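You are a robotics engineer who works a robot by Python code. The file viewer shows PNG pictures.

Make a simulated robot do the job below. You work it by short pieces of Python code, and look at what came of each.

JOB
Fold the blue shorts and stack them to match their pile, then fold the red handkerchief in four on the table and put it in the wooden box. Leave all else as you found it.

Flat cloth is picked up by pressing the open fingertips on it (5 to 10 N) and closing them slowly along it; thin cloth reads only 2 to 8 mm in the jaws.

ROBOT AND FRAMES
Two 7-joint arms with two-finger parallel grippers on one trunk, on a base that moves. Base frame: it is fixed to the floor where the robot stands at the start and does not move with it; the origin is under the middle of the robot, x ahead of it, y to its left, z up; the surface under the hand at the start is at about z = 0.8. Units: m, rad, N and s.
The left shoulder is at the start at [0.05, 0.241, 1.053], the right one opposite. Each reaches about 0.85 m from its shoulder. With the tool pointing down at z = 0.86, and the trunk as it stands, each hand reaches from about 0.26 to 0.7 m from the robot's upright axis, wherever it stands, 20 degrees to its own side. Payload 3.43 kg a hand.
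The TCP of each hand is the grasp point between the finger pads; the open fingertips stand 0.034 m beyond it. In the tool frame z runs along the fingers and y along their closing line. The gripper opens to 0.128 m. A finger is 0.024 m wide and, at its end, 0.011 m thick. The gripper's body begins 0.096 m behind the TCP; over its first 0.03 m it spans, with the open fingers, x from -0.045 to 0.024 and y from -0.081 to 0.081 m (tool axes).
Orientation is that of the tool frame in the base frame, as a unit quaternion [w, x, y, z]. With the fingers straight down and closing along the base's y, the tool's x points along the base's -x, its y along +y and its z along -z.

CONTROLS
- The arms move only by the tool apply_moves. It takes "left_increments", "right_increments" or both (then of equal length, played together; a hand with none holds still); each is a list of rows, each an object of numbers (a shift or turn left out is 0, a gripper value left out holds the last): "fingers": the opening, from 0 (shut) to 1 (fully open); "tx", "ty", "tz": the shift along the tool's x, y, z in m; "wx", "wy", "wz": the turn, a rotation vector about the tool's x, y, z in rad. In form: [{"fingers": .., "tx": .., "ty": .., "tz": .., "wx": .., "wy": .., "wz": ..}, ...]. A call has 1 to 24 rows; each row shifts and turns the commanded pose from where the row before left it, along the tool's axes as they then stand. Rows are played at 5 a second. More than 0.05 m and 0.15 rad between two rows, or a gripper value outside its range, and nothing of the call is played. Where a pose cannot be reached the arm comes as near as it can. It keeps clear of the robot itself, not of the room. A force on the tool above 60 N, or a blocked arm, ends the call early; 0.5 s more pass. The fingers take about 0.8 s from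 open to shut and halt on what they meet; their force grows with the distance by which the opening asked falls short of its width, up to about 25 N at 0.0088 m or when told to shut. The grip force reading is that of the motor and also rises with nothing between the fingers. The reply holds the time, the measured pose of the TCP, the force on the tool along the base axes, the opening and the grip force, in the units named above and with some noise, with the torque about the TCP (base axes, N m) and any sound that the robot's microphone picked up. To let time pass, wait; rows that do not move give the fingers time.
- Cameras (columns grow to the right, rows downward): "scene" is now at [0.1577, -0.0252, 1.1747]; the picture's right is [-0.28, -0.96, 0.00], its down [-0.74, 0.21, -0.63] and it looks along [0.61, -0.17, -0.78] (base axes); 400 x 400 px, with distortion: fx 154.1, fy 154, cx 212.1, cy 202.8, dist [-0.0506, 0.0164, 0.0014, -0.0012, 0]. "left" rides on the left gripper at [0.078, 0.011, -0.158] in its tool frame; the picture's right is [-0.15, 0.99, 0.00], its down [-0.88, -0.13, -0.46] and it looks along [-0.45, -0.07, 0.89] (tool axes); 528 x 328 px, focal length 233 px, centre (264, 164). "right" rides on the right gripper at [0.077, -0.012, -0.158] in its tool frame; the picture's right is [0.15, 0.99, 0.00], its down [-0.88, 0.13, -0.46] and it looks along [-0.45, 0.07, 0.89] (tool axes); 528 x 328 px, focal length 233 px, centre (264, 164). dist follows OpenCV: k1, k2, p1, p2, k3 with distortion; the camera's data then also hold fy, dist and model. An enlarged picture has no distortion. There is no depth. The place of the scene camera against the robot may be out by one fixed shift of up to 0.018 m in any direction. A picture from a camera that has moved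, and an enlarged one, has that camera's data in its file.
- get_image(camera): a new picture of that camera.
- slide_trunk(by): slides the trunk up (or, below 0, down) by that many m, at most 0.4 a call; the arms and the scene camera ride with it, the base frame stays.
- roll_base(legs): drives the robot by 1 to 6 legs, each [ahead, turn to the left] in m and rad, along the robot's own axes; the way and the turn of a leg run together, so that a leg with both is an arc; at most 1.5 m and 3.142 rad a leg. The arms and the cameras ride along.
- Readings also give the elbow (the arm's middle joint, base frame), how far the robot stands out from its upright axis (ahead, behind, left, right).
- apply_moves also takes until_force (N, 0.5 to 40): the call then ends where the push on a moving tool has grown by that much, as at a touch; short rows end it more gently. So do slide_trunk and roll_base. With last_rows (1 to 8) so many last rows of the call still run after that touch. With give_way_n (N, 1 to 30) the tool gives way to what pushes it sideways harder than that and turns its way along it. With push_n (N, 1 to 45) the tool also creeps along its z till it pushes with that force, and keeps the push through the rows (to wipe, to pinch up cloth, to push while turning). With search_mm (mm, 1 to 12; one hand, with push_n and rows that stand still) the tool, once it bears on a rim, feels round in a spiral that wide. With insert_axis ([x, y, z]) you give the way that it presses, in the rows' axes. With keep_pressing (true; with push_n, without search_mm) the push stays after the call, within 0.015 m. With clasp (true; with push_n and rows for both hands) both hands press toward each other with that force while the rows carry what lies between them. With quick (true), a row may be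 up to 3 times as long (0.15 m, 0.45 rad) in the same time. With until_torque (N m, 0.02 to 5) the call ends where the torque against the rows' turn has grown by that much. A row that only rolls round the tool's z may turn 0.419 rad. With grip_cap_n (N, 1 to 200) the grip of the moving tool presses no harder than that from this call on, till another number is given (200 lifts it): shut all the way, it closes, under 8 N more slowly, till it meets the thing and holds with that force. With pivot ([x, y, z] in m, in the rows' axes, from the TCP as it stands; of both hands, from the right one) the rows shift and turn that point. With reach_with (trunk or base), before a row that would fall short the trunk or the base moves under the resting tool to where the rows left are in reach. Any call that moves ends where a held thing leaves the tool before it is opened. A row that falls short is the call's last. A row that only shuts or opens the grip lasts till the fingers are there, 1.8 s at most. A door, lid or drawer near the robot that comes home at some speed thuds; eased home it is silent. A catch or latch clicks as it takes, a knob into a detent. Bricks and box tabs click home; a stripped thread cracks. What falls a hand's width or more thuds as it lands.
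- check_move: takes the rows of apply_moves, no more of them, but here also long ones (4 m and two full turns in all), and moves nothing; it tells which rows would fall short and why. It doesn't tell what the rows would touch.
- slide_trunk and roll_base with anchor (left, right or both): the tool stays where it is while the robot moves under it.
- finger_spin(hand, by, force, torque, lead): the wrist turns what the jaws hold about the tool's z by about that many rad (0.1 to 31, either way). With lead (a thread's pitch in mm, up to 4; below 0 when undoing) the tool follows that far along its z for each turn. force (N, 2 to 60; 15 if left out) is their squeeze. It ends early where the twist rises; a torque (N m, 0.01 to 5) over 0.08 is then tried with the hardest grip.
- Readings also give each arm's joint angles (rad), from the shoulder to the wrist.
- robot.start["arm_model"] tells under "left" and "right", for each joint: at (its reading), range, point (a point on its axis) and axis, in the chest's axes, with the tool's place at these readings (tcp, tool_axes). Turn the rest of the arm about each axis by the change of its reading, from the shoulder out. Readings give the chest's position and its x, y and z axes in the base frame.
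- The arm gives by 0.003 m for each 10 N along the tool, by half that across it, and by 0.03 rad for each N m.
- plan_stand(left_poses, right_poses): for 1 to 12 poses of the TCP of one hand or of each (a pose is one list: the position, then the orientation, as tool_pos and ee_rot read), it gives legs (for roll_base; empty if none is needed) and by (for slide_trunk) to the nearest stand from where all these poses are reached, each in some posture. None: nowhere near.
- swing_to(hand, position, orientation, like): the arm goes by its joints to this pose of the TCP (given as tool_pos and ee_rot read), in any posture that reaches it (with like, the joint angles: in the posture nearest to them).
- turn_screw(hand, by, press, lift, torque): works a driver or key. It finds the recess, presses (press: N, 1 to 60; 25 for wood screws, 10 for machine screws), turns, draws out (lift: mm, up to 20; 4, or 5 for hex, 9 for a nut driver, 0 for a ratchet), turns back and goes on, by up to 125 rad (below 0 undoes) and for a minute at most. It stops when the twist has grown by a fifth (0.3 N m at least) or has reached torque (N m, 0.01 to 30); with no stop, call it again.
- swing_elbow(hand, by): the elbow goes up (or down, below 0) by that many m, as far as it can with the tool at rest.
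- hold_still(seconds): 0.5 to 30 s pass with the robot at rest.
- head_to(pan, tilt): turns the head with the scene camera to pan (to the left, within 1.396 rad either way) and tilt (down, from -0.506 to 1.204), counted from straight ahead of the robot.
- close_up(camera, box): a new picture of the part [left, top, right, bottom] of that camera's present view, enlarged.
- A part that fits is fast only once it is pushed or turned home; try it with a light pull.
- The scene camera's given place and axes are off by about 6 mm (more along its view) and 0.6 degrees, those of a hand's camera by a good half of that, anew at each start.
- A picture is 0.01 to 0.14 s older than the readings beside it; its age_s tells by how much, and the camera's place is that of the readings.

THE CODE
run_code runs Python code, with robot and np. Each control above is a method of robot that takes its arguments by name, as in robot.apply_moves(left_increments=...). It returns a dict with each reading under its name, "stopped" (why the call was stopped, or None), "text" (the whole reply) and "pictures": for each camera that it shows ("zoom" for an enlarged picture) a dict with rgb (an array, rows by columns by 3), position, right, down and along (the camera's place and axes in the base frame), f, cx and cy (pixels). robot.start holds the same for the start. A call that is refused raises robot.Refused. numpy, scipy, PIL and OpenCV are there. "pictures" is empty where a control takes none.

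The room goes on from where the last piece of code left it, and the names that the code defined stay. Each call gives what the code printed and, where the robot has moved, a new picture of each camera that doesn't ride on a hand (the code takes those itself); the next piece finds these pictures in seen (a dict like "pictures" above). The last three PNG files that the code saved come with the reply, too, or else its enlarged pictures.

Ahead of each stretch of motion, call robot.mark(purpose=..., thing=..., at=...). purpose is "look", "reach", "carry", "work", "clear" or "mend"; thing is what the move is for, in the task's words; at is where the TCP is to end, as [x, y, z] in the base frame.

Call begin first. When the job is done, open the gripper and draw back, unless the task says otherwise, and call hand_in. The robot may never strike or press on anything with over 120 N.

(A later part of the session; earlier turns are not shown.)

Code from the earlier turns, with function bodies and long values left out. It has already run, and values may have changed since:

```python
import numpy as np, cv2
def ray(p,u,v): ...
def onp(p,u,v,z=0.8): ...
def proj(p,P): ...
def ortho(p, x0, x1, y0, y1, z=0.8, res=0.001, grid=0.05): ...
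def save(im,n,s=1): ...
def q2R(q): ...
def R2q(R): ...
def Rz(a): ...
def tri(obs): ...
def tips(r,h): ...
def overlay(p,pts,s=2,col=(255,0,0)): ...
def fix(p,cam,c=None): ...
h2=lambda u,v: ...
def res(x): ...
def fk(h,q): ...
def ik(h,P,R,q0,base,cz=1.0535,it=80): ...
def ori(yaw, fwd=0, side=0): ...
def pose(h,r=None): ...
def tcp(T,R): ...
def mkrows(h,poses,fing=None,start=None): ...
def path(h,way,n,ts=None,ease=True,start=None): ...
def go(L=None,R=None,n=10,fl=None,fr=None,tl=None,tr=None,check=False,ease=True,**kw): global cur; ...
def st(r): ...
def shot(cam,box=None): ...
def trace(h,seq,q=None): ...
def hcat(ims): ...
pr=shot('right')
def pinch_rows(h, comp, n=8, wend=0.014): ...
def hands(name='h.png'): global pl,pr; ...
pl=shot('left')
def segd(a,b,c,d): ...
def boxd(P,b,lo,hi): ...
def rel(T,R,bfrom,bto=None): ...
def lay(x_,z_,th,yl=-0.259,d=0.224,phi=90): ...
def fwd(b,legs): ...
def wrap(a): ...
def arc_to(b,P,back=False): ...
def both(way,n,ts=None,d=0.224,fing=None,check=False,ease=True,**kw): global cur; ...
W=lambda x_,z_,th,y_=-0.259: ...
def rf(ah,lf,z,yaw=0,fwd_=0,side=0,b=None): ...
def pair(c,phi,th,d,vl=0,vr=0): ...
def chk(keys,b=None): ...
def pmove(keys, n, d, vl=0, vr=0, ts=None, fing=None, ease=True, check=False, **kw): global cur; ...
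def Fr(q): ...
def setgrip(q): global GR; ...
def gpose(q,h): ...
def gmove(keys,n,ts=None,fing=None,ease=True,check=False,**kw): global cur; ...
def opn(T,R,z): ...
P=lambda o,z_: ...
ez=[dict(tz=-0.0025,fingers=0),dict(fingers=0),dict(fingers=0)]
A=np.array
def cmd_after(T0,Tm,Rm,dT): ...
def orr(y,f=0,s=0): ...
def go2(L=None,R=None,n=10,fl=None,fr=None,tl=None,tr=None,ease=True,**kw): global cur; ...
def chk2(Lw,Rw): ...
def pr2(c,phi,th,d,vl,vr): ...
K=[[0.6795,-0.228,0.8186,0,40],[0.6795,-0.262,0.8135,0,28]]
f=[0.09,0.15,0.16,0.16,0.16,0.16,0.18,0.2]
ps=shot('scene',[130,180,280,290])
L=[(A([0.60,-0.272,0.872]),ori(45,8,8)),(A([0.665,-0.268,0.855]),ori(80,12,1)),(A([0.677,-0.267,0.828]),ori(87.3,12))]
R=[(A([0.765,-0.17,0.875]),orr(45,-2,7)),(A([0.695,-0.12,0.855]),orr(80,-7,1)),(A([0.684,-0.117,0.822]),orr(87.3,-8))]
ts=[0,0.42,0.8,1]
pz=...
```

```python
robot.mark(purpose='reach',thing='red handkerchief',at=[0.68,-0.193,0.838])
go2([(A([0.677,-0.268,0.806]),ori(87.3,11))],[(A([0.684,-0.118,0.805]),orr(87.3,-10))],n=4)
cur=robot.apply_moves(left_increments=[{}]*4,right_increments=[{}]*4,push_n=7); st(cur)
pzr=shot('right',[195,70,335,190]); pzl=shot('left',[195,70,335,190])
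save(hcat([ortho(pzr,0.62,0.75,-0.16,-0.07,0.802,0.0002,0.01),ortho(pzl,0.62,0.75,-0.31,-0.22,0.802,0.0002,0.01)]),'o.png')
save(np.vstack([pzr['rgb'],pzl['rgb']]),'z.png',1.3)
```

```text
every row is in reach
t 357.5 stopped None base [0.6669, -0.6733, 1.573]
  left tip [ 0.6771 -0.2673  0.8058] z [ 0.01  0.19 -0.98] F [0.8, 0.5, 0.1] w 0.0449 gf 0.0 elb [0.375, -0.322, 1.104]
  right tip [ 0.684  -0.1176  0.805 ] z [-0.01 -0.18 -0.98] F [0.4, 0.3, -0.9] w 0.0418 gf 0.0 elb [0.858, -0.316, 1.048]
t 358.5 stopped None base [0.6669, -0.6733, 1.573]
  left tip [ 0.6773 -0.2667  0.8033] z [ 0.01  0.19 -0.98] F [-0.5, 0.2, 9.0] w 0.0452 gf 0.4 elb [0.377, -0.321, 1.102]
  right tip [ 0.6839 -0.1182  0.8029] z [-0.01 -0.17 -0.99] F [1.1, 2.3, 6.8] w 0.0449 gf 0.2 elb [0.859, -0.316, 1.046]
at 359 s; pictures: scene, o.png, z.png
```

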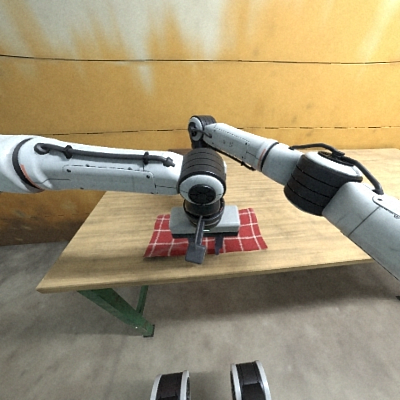

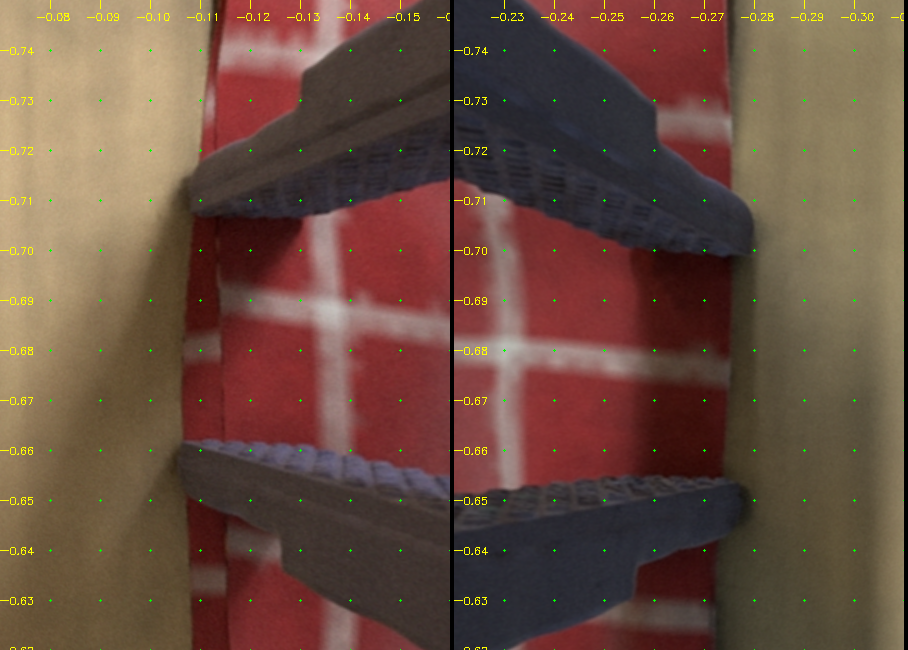

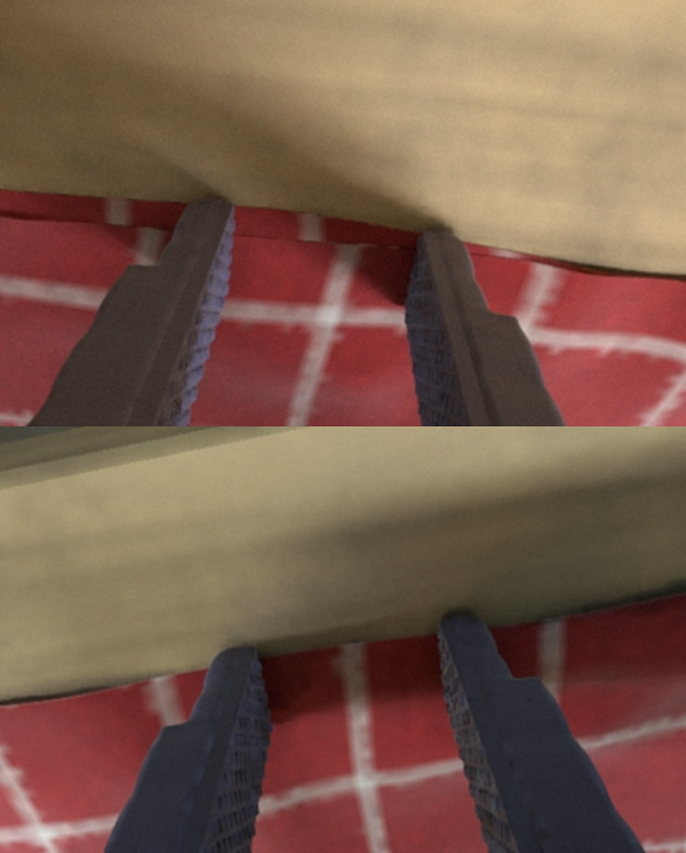

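```python
cur=robot.apply_moves(left_increments=pinch_rows('left',-1,9),right_increments=pinch_rows('right',+1,9),push_n=7); st(cur)
hands()
save(np.hstack([np.array(ortho(pr,0.49,0.89,-0.19,-0.07,0.802,0.0005)),np.array(ortho(pl,0.49,0.89,-0.31,-0.19,0.802,0.0005))]),'o.png')
pzr=shot('right',[195,70,335,190]); pzl=shot('left',[195,70,335,190])
save(np.vstack([pzr['rgb'],pzl['rgb']]),'z.png',1.3)
```

```text
t 361.2 stopped None base [0.6669, -0.6733, 1.573]
  left tip [ 0.6968 -0.2672  0.8033] z [ 0.01  0.19 -0.98] F [0.0, -0.5, 7.5] w 0.0061 gf 2.4 elb [0.395, -0.319, 1.1]
  right tip [ 0.7016 -0.1199  0.803 ] z [-0.02 -0.17 -0.98] F [-2.5, 0.9, 7.0] w 0.0078 gf 8.0 elb [0.884, -0.313, 1.042]
at 361 s; pictures: scene, h.png, o.png, z.png
```

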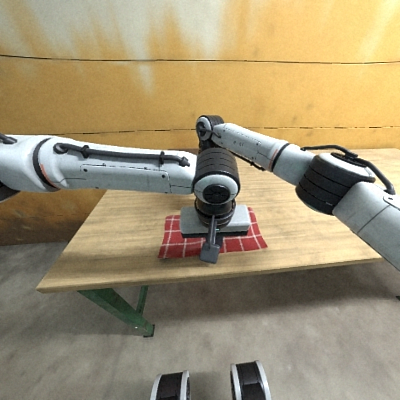

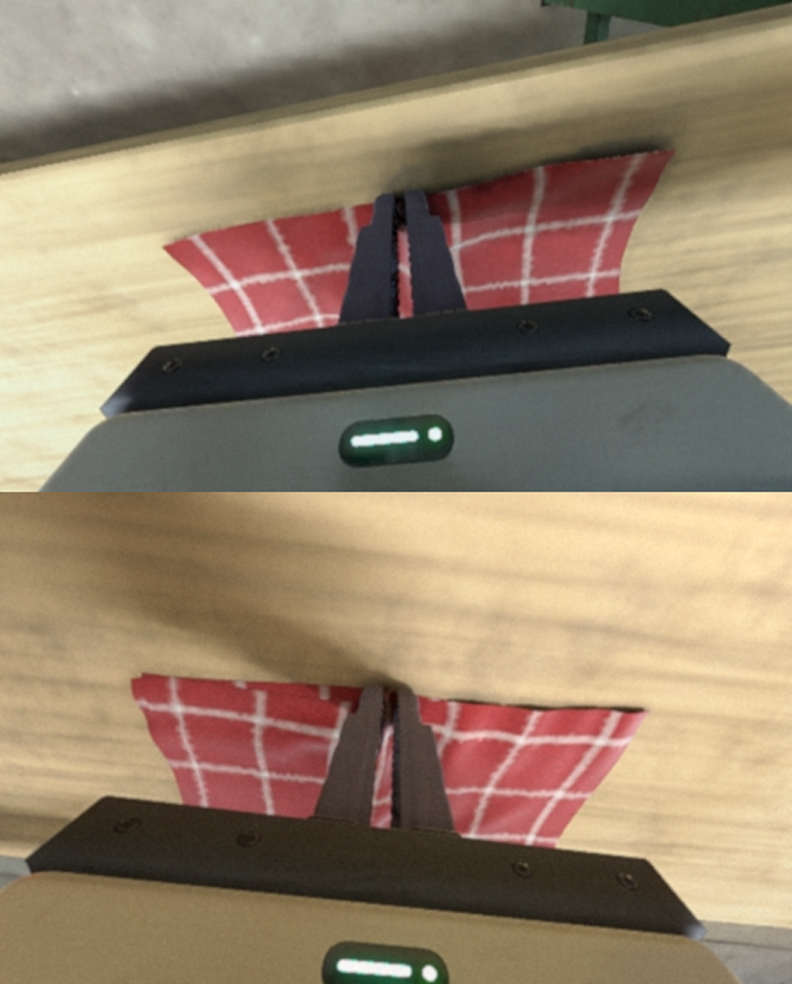

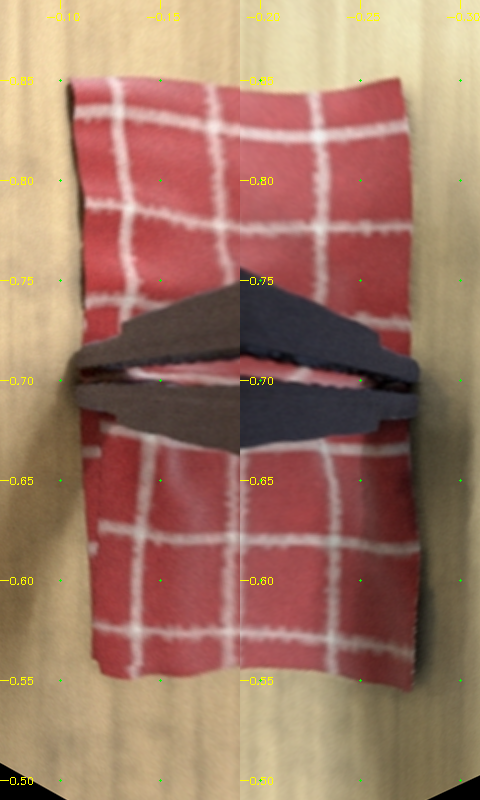

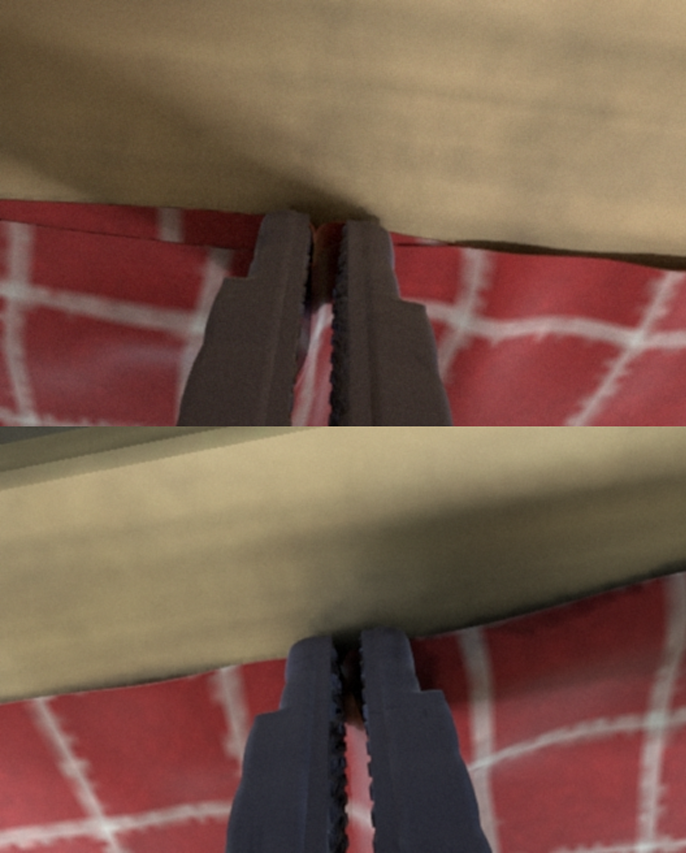

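```python
cur=robot.apply_moves(left_increments=ez,right_increments=ez); st(cur)
hands()
pzr=shot('right',[195,70,335,190]); pzl=shot('left',[195,70,335,190])
save(np.vstack([pzr['rgb'],pzl['rgb']]),'z.png',1.3)
```

```text
t 362.1 stopped None base [0.6669, -0.6733, 1.573]
  left tip [ 0.6969 -0.2676  0.8034] z [ 0.01  0.2  -0.98] F [1.4, 0.1, 1.7] w 0.0026 gf 25.0 elb [0.395, -0.319, 1.101]
  right tip [ 0.702  -0.1193  0.8029] z [-0.02 -0.17 -0.98] F [-1.6, -0.2, 4.1] w 0.0032 gf 25.1 elb [0.884, -0.313, 1.042]
at 362 s; pictures: scene, h.png, z.png
```

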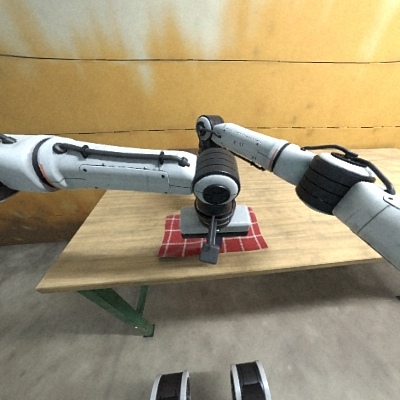

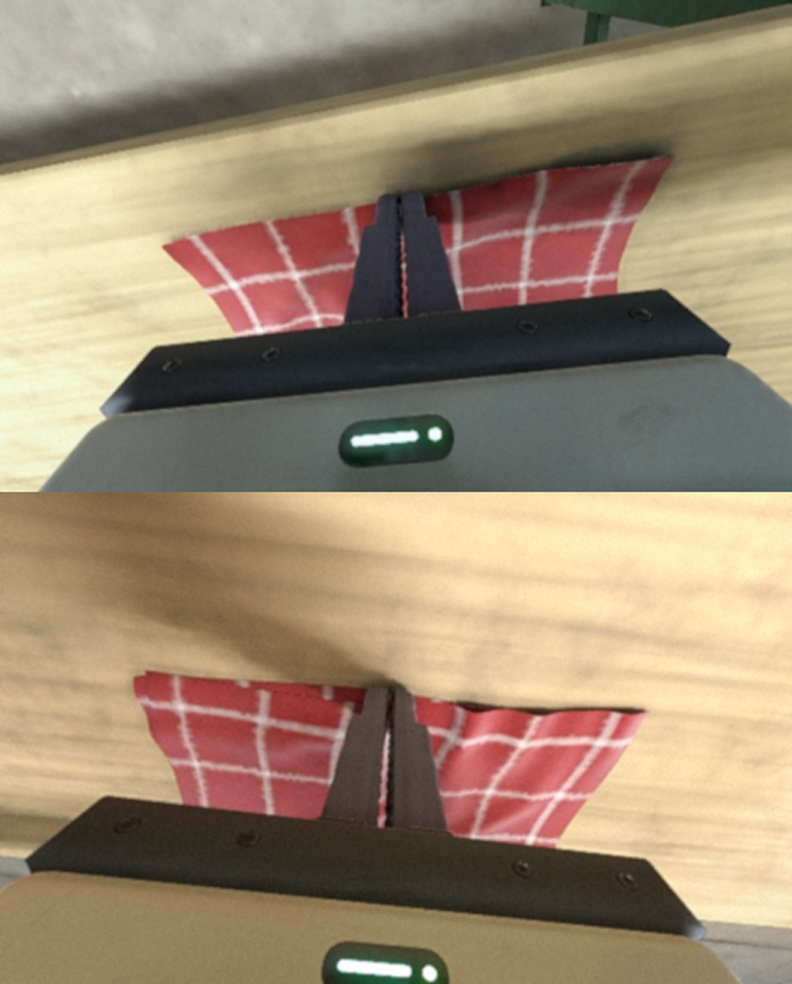

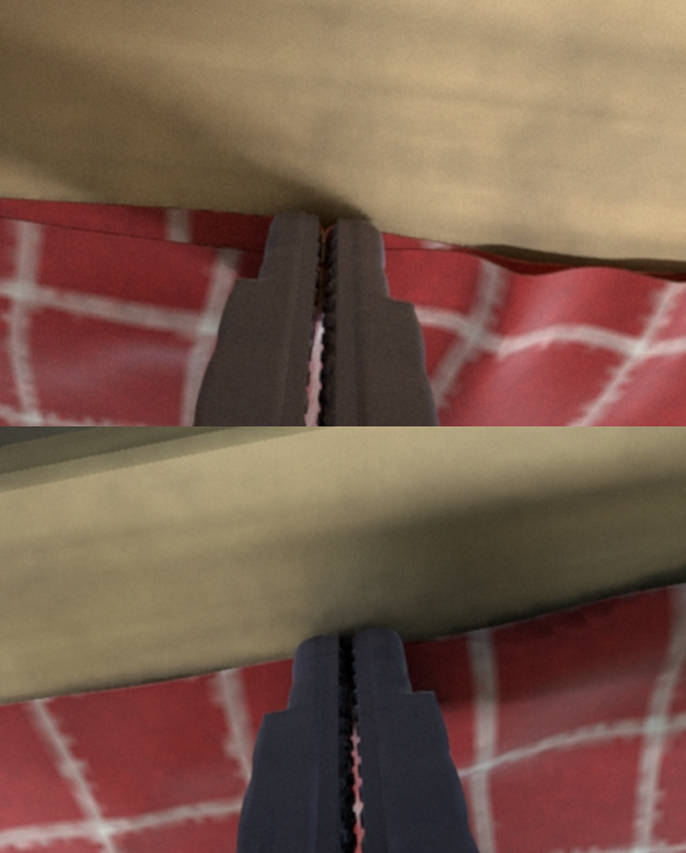

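```python
save(hcat([ortho(pzr,0.63,0.79,-0.16,-0.08,0.803,0.0002,0.01),ortho(pzl,0.63,0.79,-0.30,-0.22,0.803,0.0002,0.01)]),'o.png')
q0=[0.6995,-0.1935,0.8032,88,0]
setgrip(q0); print(GR)
K=[q0,[0.70,-0.188,0.87,85,0],[0.697,-0.168,0.94,73,2],[0.685,-0.125,0.985,52,11]]
gmove(K,14,check=True)
```

```text
{'left': (array([-0.0741,  0.    ,  0.0002]), array([[-0.9806,  0.0094,  0.1957],
       [ 0.0087,  1.    , -0.0045],
       [-0.1957, -0.0027, -0.9807]])), 'right': (array([ 0.0743,  0.    , -0.0003]), array([[ 0.9848, -0.007 , -0.1734],
       [-0.0054, -0.9999,  0.0102],
       [-0.1735, -0.0091, -0.9848]]))}
every row is in reach
at 362 s; pictures: scene, o.png
```

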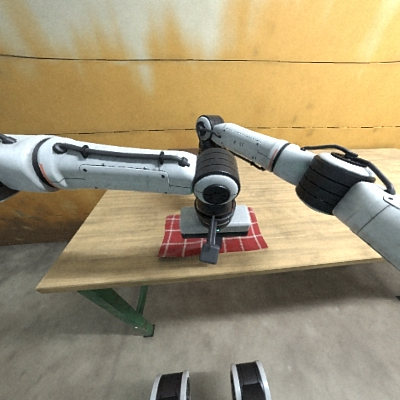

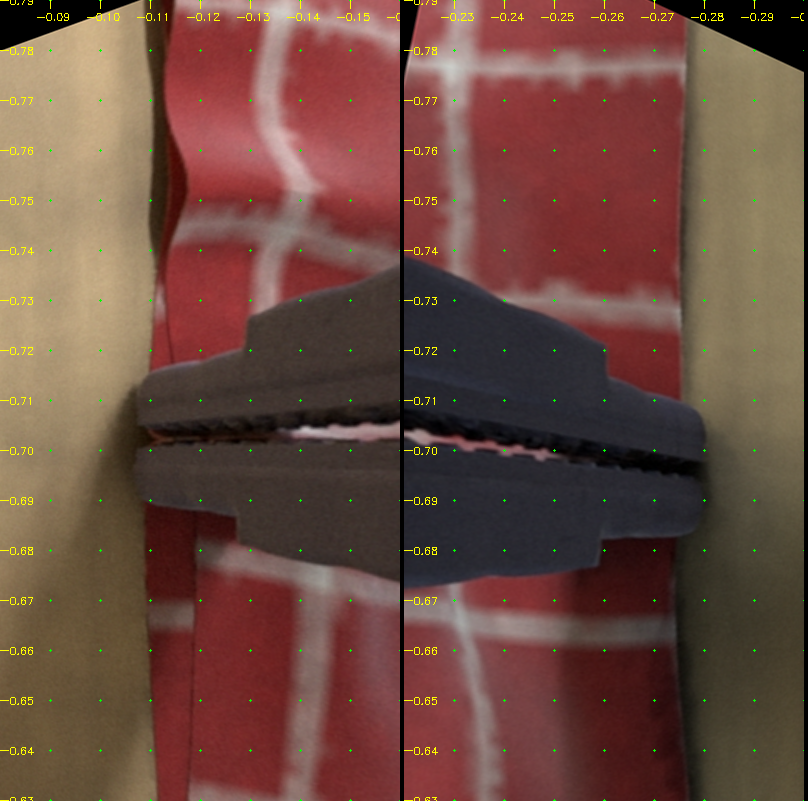

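```python
robot.mark(purpose='work',thing='red handkerchief',at=[0.655,-0.02,1.005])
for K in ([q0,[0.70,-0.191,0.87,87,0],[0.70,-0.182,0.945,82,0],[0.695,-0.15,0.985,62,6],[0.675,-0.08,0.99,32,22],[0.655,0.0,0.982,0,42]],
          [q0,[0.70,-0.188,0.87,85,0],[0.697,-0.168,0.94,73,2],[0.685,-0.125,0.985,52,11],[0.67,-0.06,0.99,26,26],[0.655,0.0,0.982,0,42]]):
    if gmove(K,24,ts=[0,0.17,0.34,0.53,0.75,1]): break
hands()
pz=shot('scene',[140,115,250,225])
save(pz['rgb'],'z.png',1.7)
```

```text
right hand would fall short: row 10 (row 10: joint 6 at its end (1 is at the shoulder); short by 0.016 m and 0.07 rad; another posture of the arm reaches the last pose; with reach_with the robot looks for a place from which the rows are in reach)
every row is in reach
t 367.4 stopped None base [0.6669, -0.6733, 1.573]
  left tip [0.5809 0.0007 0.9798] z [ 0.2   0.65 -0.73] F [1.1, 0.6, 0.0] w 0.0026 gf 25.0 elb [0.291, -0.353, 1.124]
  right tip [0.7294 0.0005 0.9786] z [-0.16  0.67 -0.73] F [0.8, -0.2, 0.8] w 0.0029 gf 25.0 elb [1.016, -0.333, 1.085]
at 368 s; pictures: scene, h.png, z.png
```

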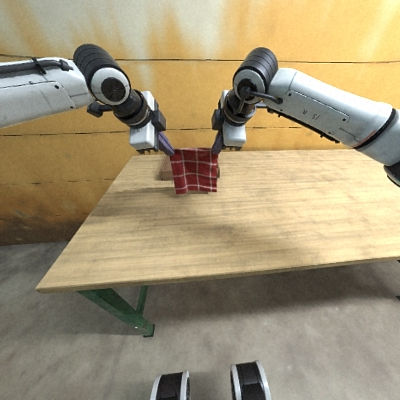

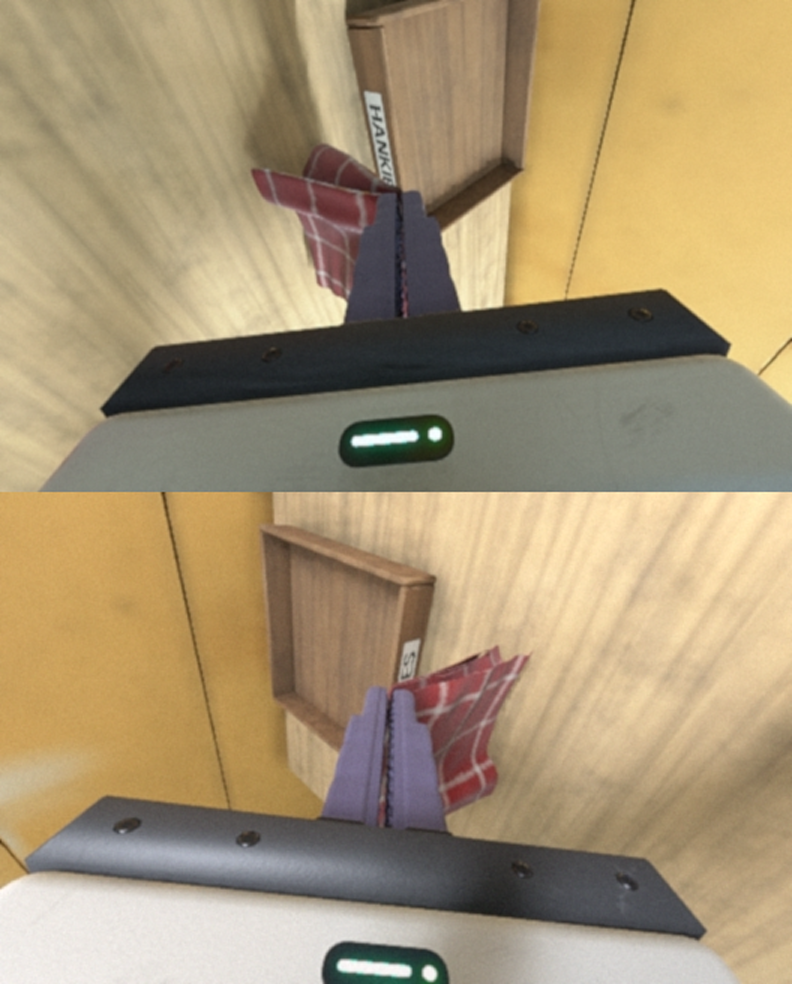

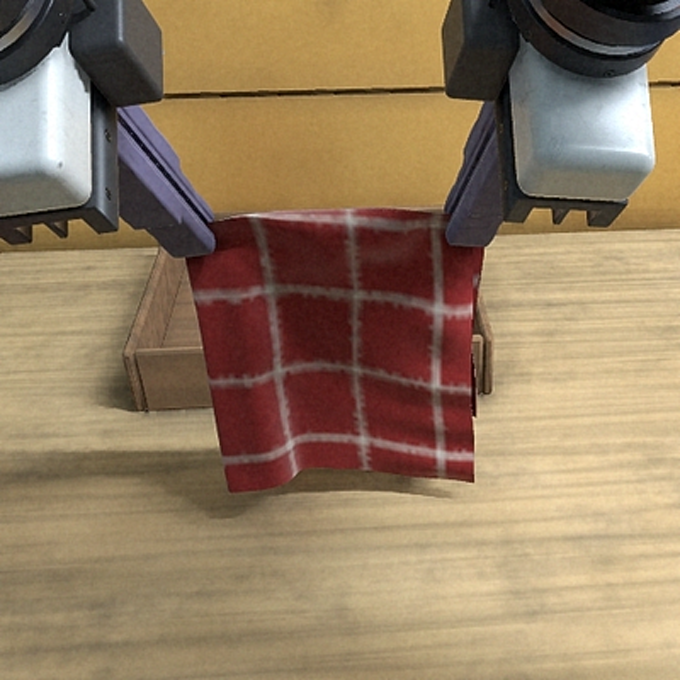

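```python
robot.mark(purpose='work',thing='red handkerchief',at=[0.655,-0.23,0.846])
K=[[0.655,0.0006,0.979,0,42],[0.655,-0.02,0.947,0,42],[0.655,-0.10,0.929,0,42],[0.655,-0.175,0.868,0,36],[0.655,-0.212,0.826,0,22],[0.655,-0.222,0.813,0,10]]
gmove(K,20)
hands()
pz=shot('scene',[150,180,245,275])
save(pz['rgb'],'z.png',1.7)
save(ortho(pz,0.53,0.78,-0.27,-0.02,0.804,0.0004),'o.png')
```

```text
every row is in reach
t 372.9 stopped None base [0.6669, -0.6734, 1.573]
  left tip [ 0.5811 -0.2225  0.814 ] z [ 0.19  0.17 -0.97] F [0.2, 0.8, 2.6] w 0.0026 gf 25.1 elb [0.247, -0.37, 1.075]
  right tip [ 0.7304 -0.2217  0.8136] z [-0.17  0.18 -0.97] F [-0.1, -0.3, -0.4] w 0.0029 gf 24.8 elb [1.056, -0.356, 1.001]
at 373 s; pictures: scene, h.png, z.png, o.png
```

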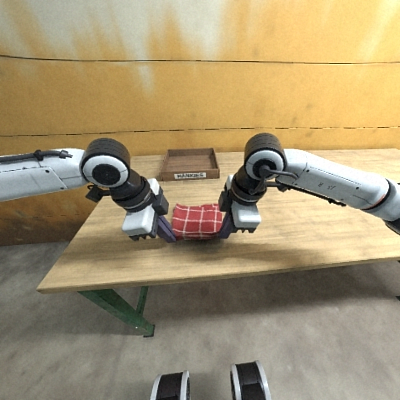

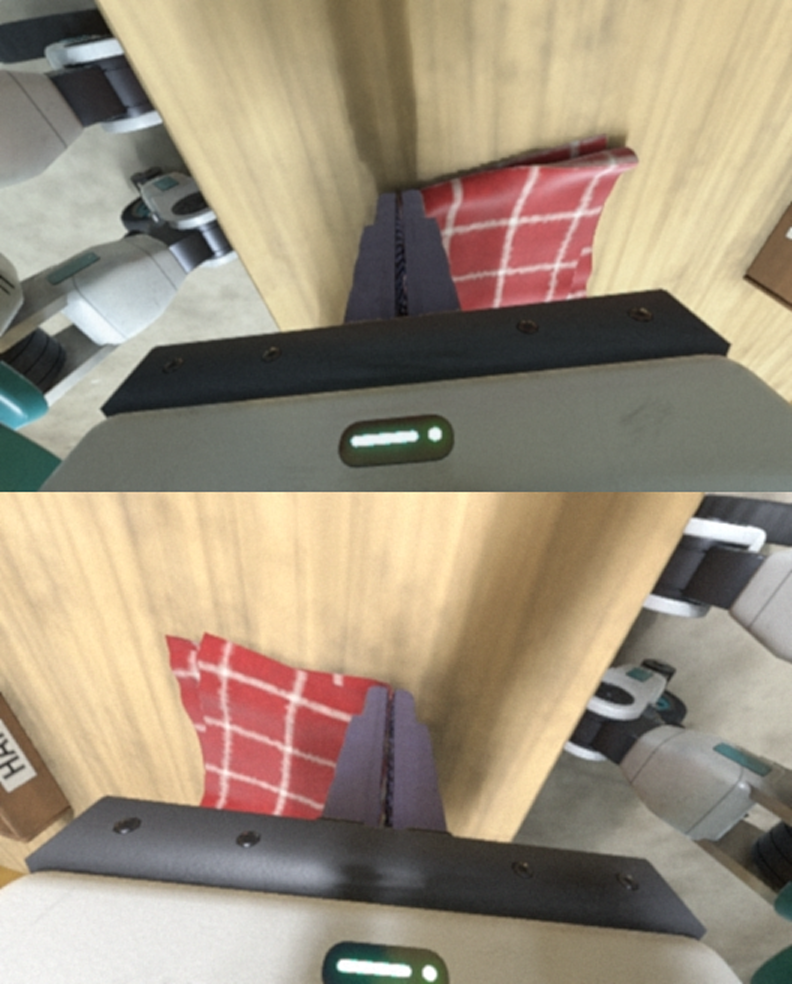

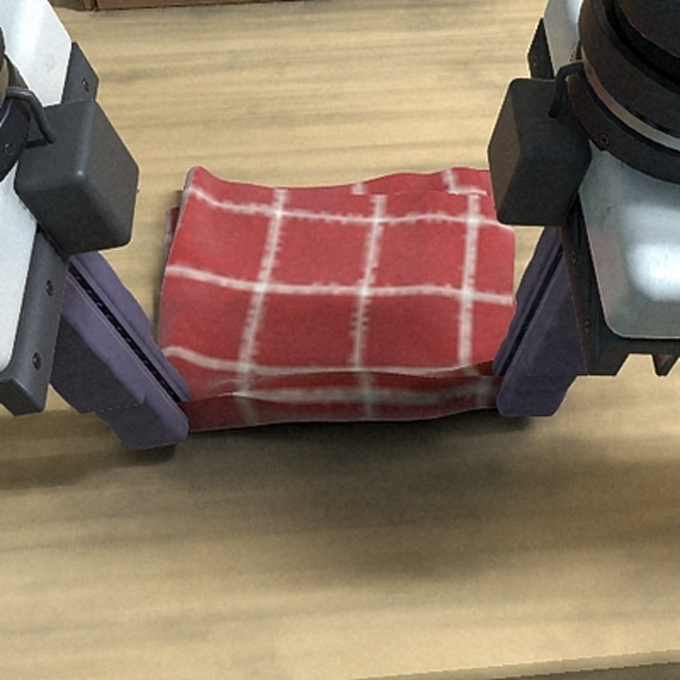

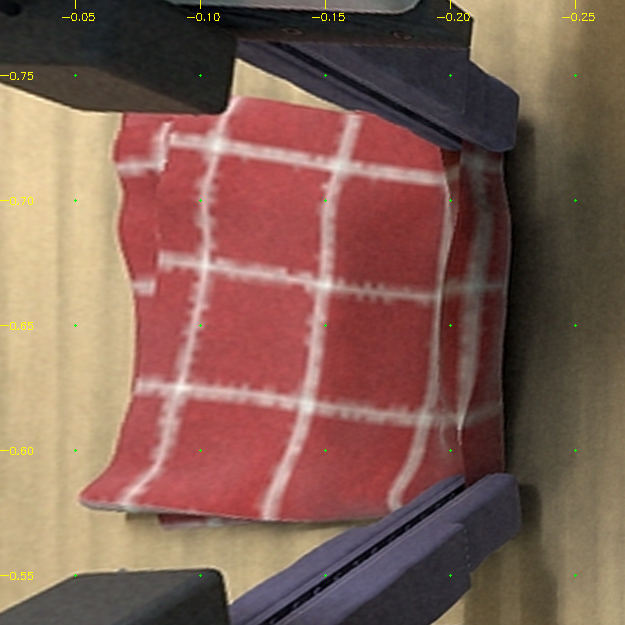

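```python
robot.mark(purpose='clear',thing='red handkerchief',at=[0.655,-0.238,0.852])
L=[(A([0.581,-0.232,0.8155]),ori(0,11,8)),(A([0.582,-0.237,0.819]),ori(0,11,2))]
R=[(A([0.730,-0.2315,0.8155]),orr(0,-10,8)),(A([0.729,-0.2365,0.819]),orr(0,-10,2))]
f=list(A([0.012,0.022,0.032,0.038,0.038,0.038])/0.128)
go2(L,R,n=6,fl=f,fr=f,tl=[0,0.45,1],tr=[0,0.45,1],ease=False)
cur=robot.hold_still(seconds=1.0); st(cur)
hands()
pz=shot('scene',[150,180,245,275])
save(pz['rgb'],'z.png',1.7)
pzr=shot('right',[160,70,320,210]); pzl=shot('left',[210,70,370,210])
save(hcat([pzl['rgb'],pzr['rgb']]),'z2.png',1.2)
```

```text
every row is in reach
t 374.5 stopped None base [0.6669, -0.6733, 1.573]
  left tip [ 0.5816 -0.2374  0.8194] z [ 0.19  0.03 -0.98] F [1.0, 0.8, 0.6] w 0.0377 gf 0.0 elb [0.254, -0.366, 1.079]
  right tip [ 0.7283 -0.2367  0.8193] z [-0.17  0.03 -0.98] F [0.2, -0.7, 0.0] w 0.038 gf 0.1 elb [1.045, -0.349, 1.002]
t 375.5 stopped None base [0.6669, -0.6733, 1.573]
  left tip [ 0.5818 -0.2375  0.8194] z [ 0.19  0.03 -0.98] F [1.0, 0.8, 0.6] w 0.0377 gf 0.1 elb [0.254, -0.366, 1.079]
  right tip [ 0.7285 -0.2366  0.8192] z [-0.17  0.03 -0.98] F [0.2, -0.8, 0.0] w 0.038 gf 0.0 elb [1.045, -0.349, 1.002]
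at 375 s; pictures: scene, h.png, z.png, z2.png
```

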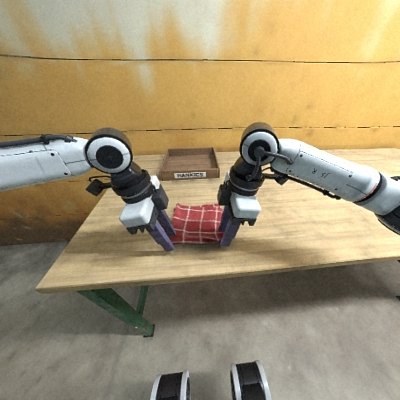

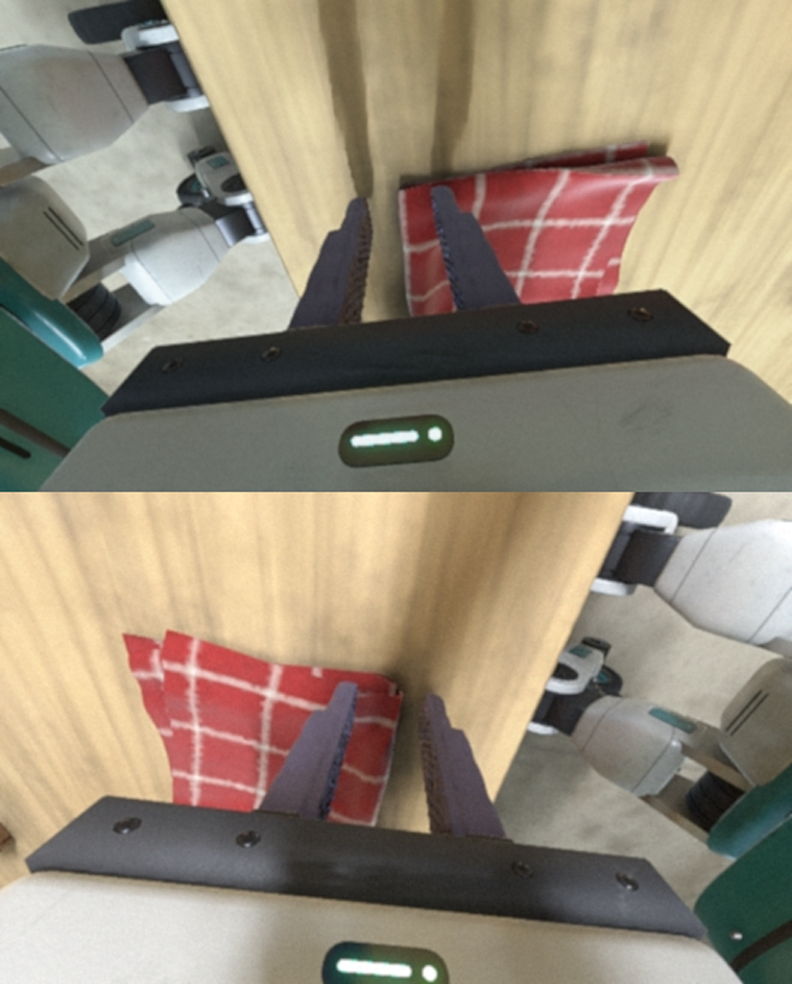

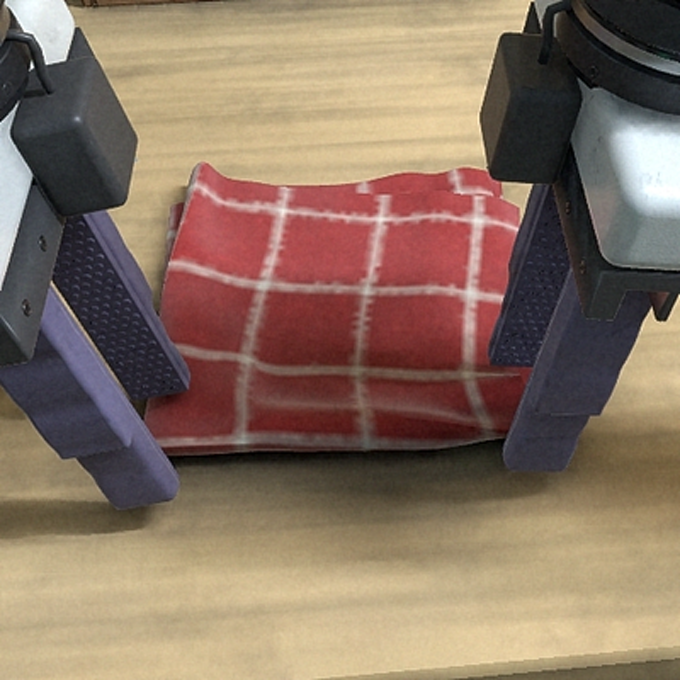

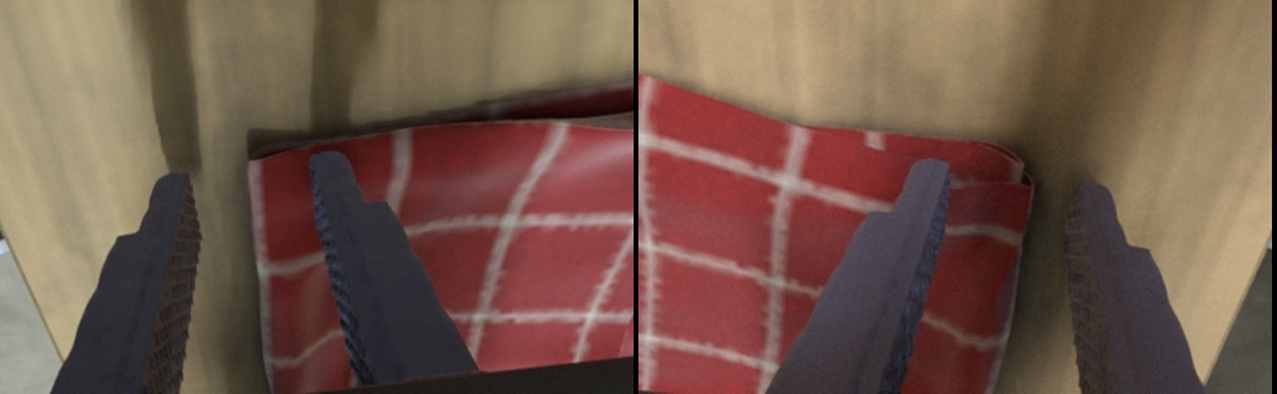

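```python
robot.mark(purpose='reach',thing='red handkerchief',at=[0.655,-0.22,0.84])
go2([(A([0.587,-0.235,0.807]),ori(0,11,1))],[(A([0.724,-0.235,0.807]),orr(0,-10,1))],n=3)
cur=robot.apply_moves(left_increments=[{}]*3,right_increments=[{}]*3,push_n=5); st(cur)
cur=robot.apply_moves(left_increments=pinch_rows('left',+1,8),right_increments=pinch_rows('right',-1,8),push_n=5); st(cur)
if min(cur['left_finger_force'],cur['right_finger_force'])<20:
    cur=robot.apply_moves(left_increments=ez,right_increments=ez); st(cur)
hands()
pz=shot('scene',[150,180,245,275])
save(pz['rgb'],'z.png',1.7)
pzr=shot('right',[160,70,320,210]); pzl=shot('left',[210,70,370,210])
save(hcat([pzl['rgb'],pzr['rgb']]),'z2.png',1.2)
```

```text
every row is in reach
t 376.5 stopped None base [0.6669, -0.6733, 1.573]
  left tip [ 0.5864 -0.2351  0.8067] z [ 0.19  0.02 -0.98] F [0.4, 0.2, 2.5] w 0.0377 gf 0.0 elb [0.261, -0.361, 1.073]
  right tip [ 0.7236 -0.2356  0.8066] z [-0.17  0.02 -0.98] F [0.3, 0.5, -0.6] w 0.038 gf 0.1 elb [1.04, -0.348, 0.996]
t 377.4 stopped None base [0.6669, -0.6734, 1.573]
  left tip [ 0.5865 -0.2354  0.8051] z [ 0.19  0.02 -0.98] F [0.8, -0.3, 2.6] w 0.0377 gf 0.1 elb [0.26, -0.361, 1.072]
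  right tip [ 0.7226 -0.2348  0.8035] z [-0.18  0.02 -0.98] F [2.1, -1.6, 7.4] w 0.0377 gf 0.0 elb [1.04, -0.348, 0.994]
t 379.7 stopped None base [0.6669, -0.6733, 1.573]
  left tip [ 0.5877 -0.2198  0.8044] z [ 0.19  0.02 -0.98] F [1.5, -1.3, 5.6] w 0.007 gf 4.4 elb [0.267, -0.357, 1.07]
  right tip [ 0.7224 -0.2197  0.8038] z [-0.18  0.02 -0.98] F [0.4, -2.0, 5.4] w 0.0072 gf 4.6 elb [1.035, -0.345, 0.996]
t 380.6 stopped None base [0.6669, -0.6733, 1.573]
  left tip [ 0.5868 -0.2193  0.8049] z [ 0.19  0.02 -0.98] F [2.0, -0.3, 1.6] w 0.0026 gf 24.8 elb [0.266, -0.358, 1.07]
  right tip [ 0.7232 -0.2198  0.8044] z [-0.18  0.02 -0.98] F [-0.7, -0.2, -0.3] w 0.0064 gf 2.7 elb [1.035, -0.346, 0.996]
at 381 s; pictures: scene, h.png, z.png, z2.png
```

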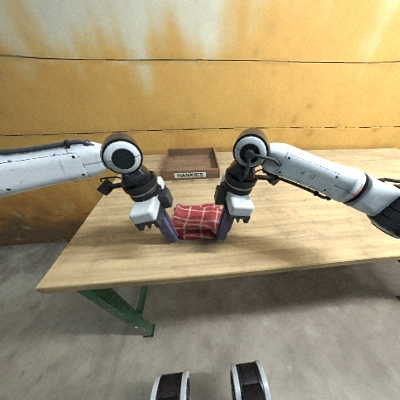

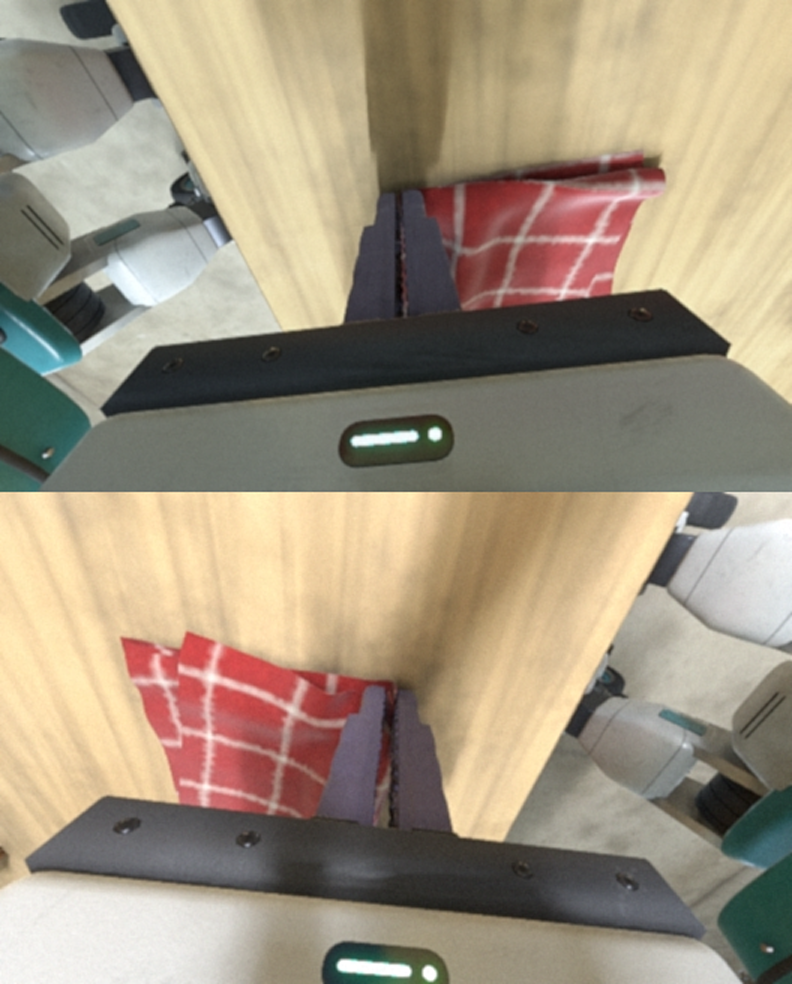

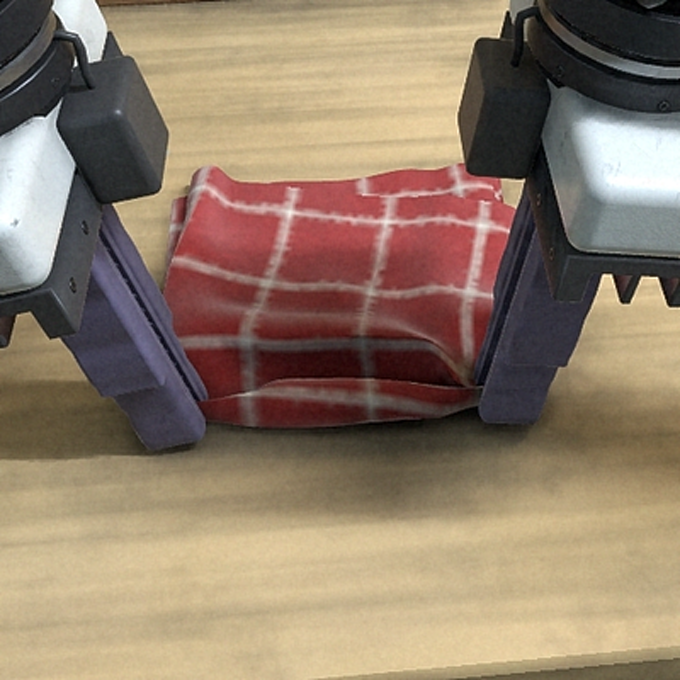

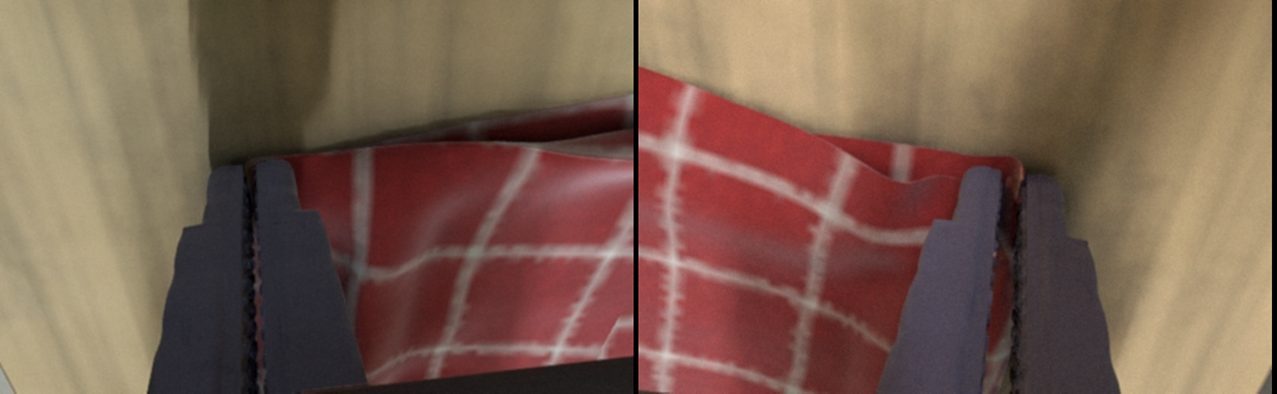

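```python
cur=robot.apply_moves(right_increments=[{'fingers':0},{'fingers':0}]); st(cur)
pzr=shot('right',[160,70,320,210]); pzl=shot('left',[210,70,370,210])
save(hcat([pzl['rgb'],pzr['rgb']]),'z2.png',1.2)
pz=shot('scene',[150,180,245,275])
save(pz['rgb'],'z.png',1.7)
```

```text
t 381.1 stopped None base [0.6669, -0.6733, 1.573]
  left tip [ 0.5869 -0.2193  0.8049] z [ 0.19  0.02 -0.98] F [2.0, -0.3, 1.5] w 0.0026 gf 24.9 elb [0.266, -0.358, 1.07]
  right tip [ 0.7232 -0.2198  0.8044] z [-0.18  0.01 -0.98] F [-0.7, -0.1, -0.1] w 0.0064 gf 2.8 elb [1.035, -0.346, 0.996]
at 381 s; pictures: scene, z2.png, z.png
```

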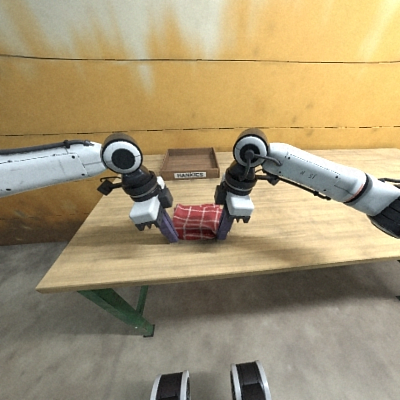

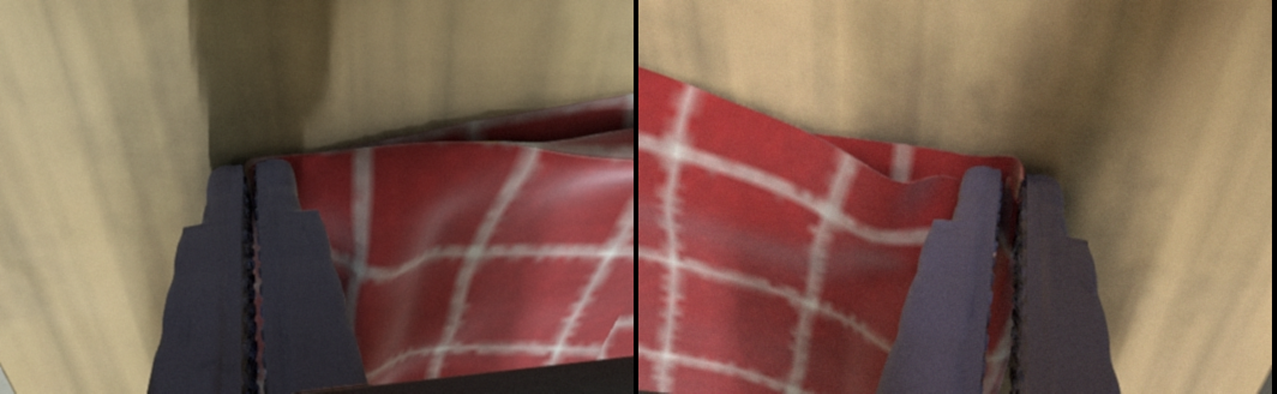

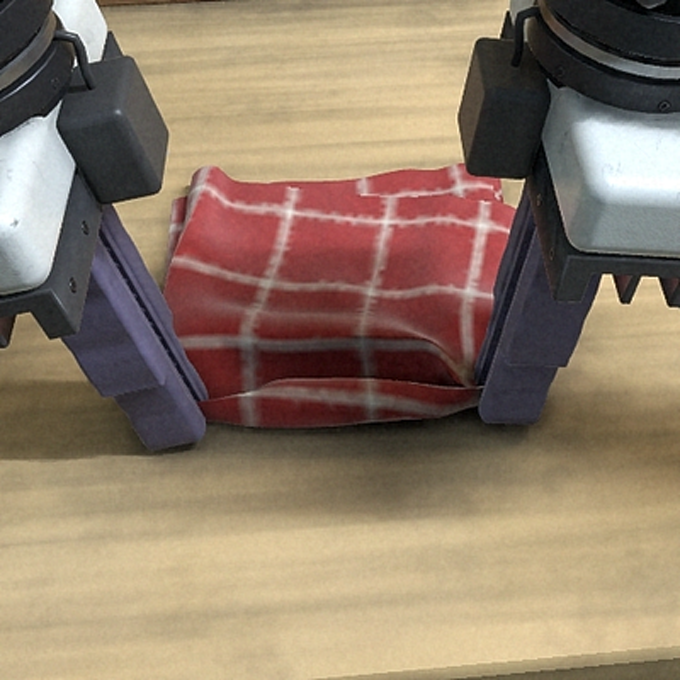

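```python
cur=robot.apply_moves(right_increments=[{'tz':-0.002,'fingers':0},{'fingers':0},{'fingers':0}]); st(cur)
print(cur['text'][-900:])
pzr=shot('right',[160,70,320,210]); pzl=shot('left',[210,70,370,210])
save(hcat([pzl['rgb'],pzr['rgb']]),'z2.png',1.2)
```

```text
t 382.1 stopped None base [0.6669, -0.6733, 1.573]
  left tip [ 0.587  -0.2192  0.8049] z [ 0.19  0.02 -0.98] F [2.1, -0.3, 1.6] w 0.0026 gf 25.0 elb [0.266, -0.358, 1.07]
  right tip [ 0.7234 -0.219   0.8064] z [-0.18  0.01 -0.98] F [0.2, -1.2, -0.7] w 0.0041 gf 25.1 elb [1.035, -0.345, 0.997]
e: [2.07, -0.26, 1.55]
left_moment: [0.04, 0.21, -0.18]
left_grip_width: 0.0026
left_finger_force: 25.0
left_joint angles: [1.637, 0.595, -1.6, 1.775, 1.684, -1.382, -0.398]
left_elbow: [0.266, -0.358, 1.07]
right_tool_pos: [0.7294, -0.2195, 0.8399]
right_ee_rot: [-0.007, 0.996, 0.002, -0.088]
right_force: [0.2, -1.2, -0.7]
right_mean force: [0.18, -0.86, -0.75]
right_moment: [0.34, 0.0, 0.1]
right_grip_width: 0.0041
right_finger_force: 25.1
right_joint angles: [1.347, 0.489, -1.227, 1.744, -1.679, 1.665, 2.779]
right_elbow: [1.035, -0.345, 0.997]
right joints allow a turn about the tool's z of: [0.175, -5.76]
trunk travel left (down, up): [-0.225, 0.176]
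robot x, y, heading: [0.6669, -0.6733, 1.573]
stands out: [0.52, 0.28, 0.46, 0.44]
chest position: [0.6659, -0.6736, 1.0533]
chest axes: [[-0.0037, 1.0, 0.0001], [-1.0, -0.0037, 0.0], [0.0, -0.0001, 1.0]]
head pan, tilt: [-0.099, 0.702]
at 382 s; pictures: scene, z2.png
```

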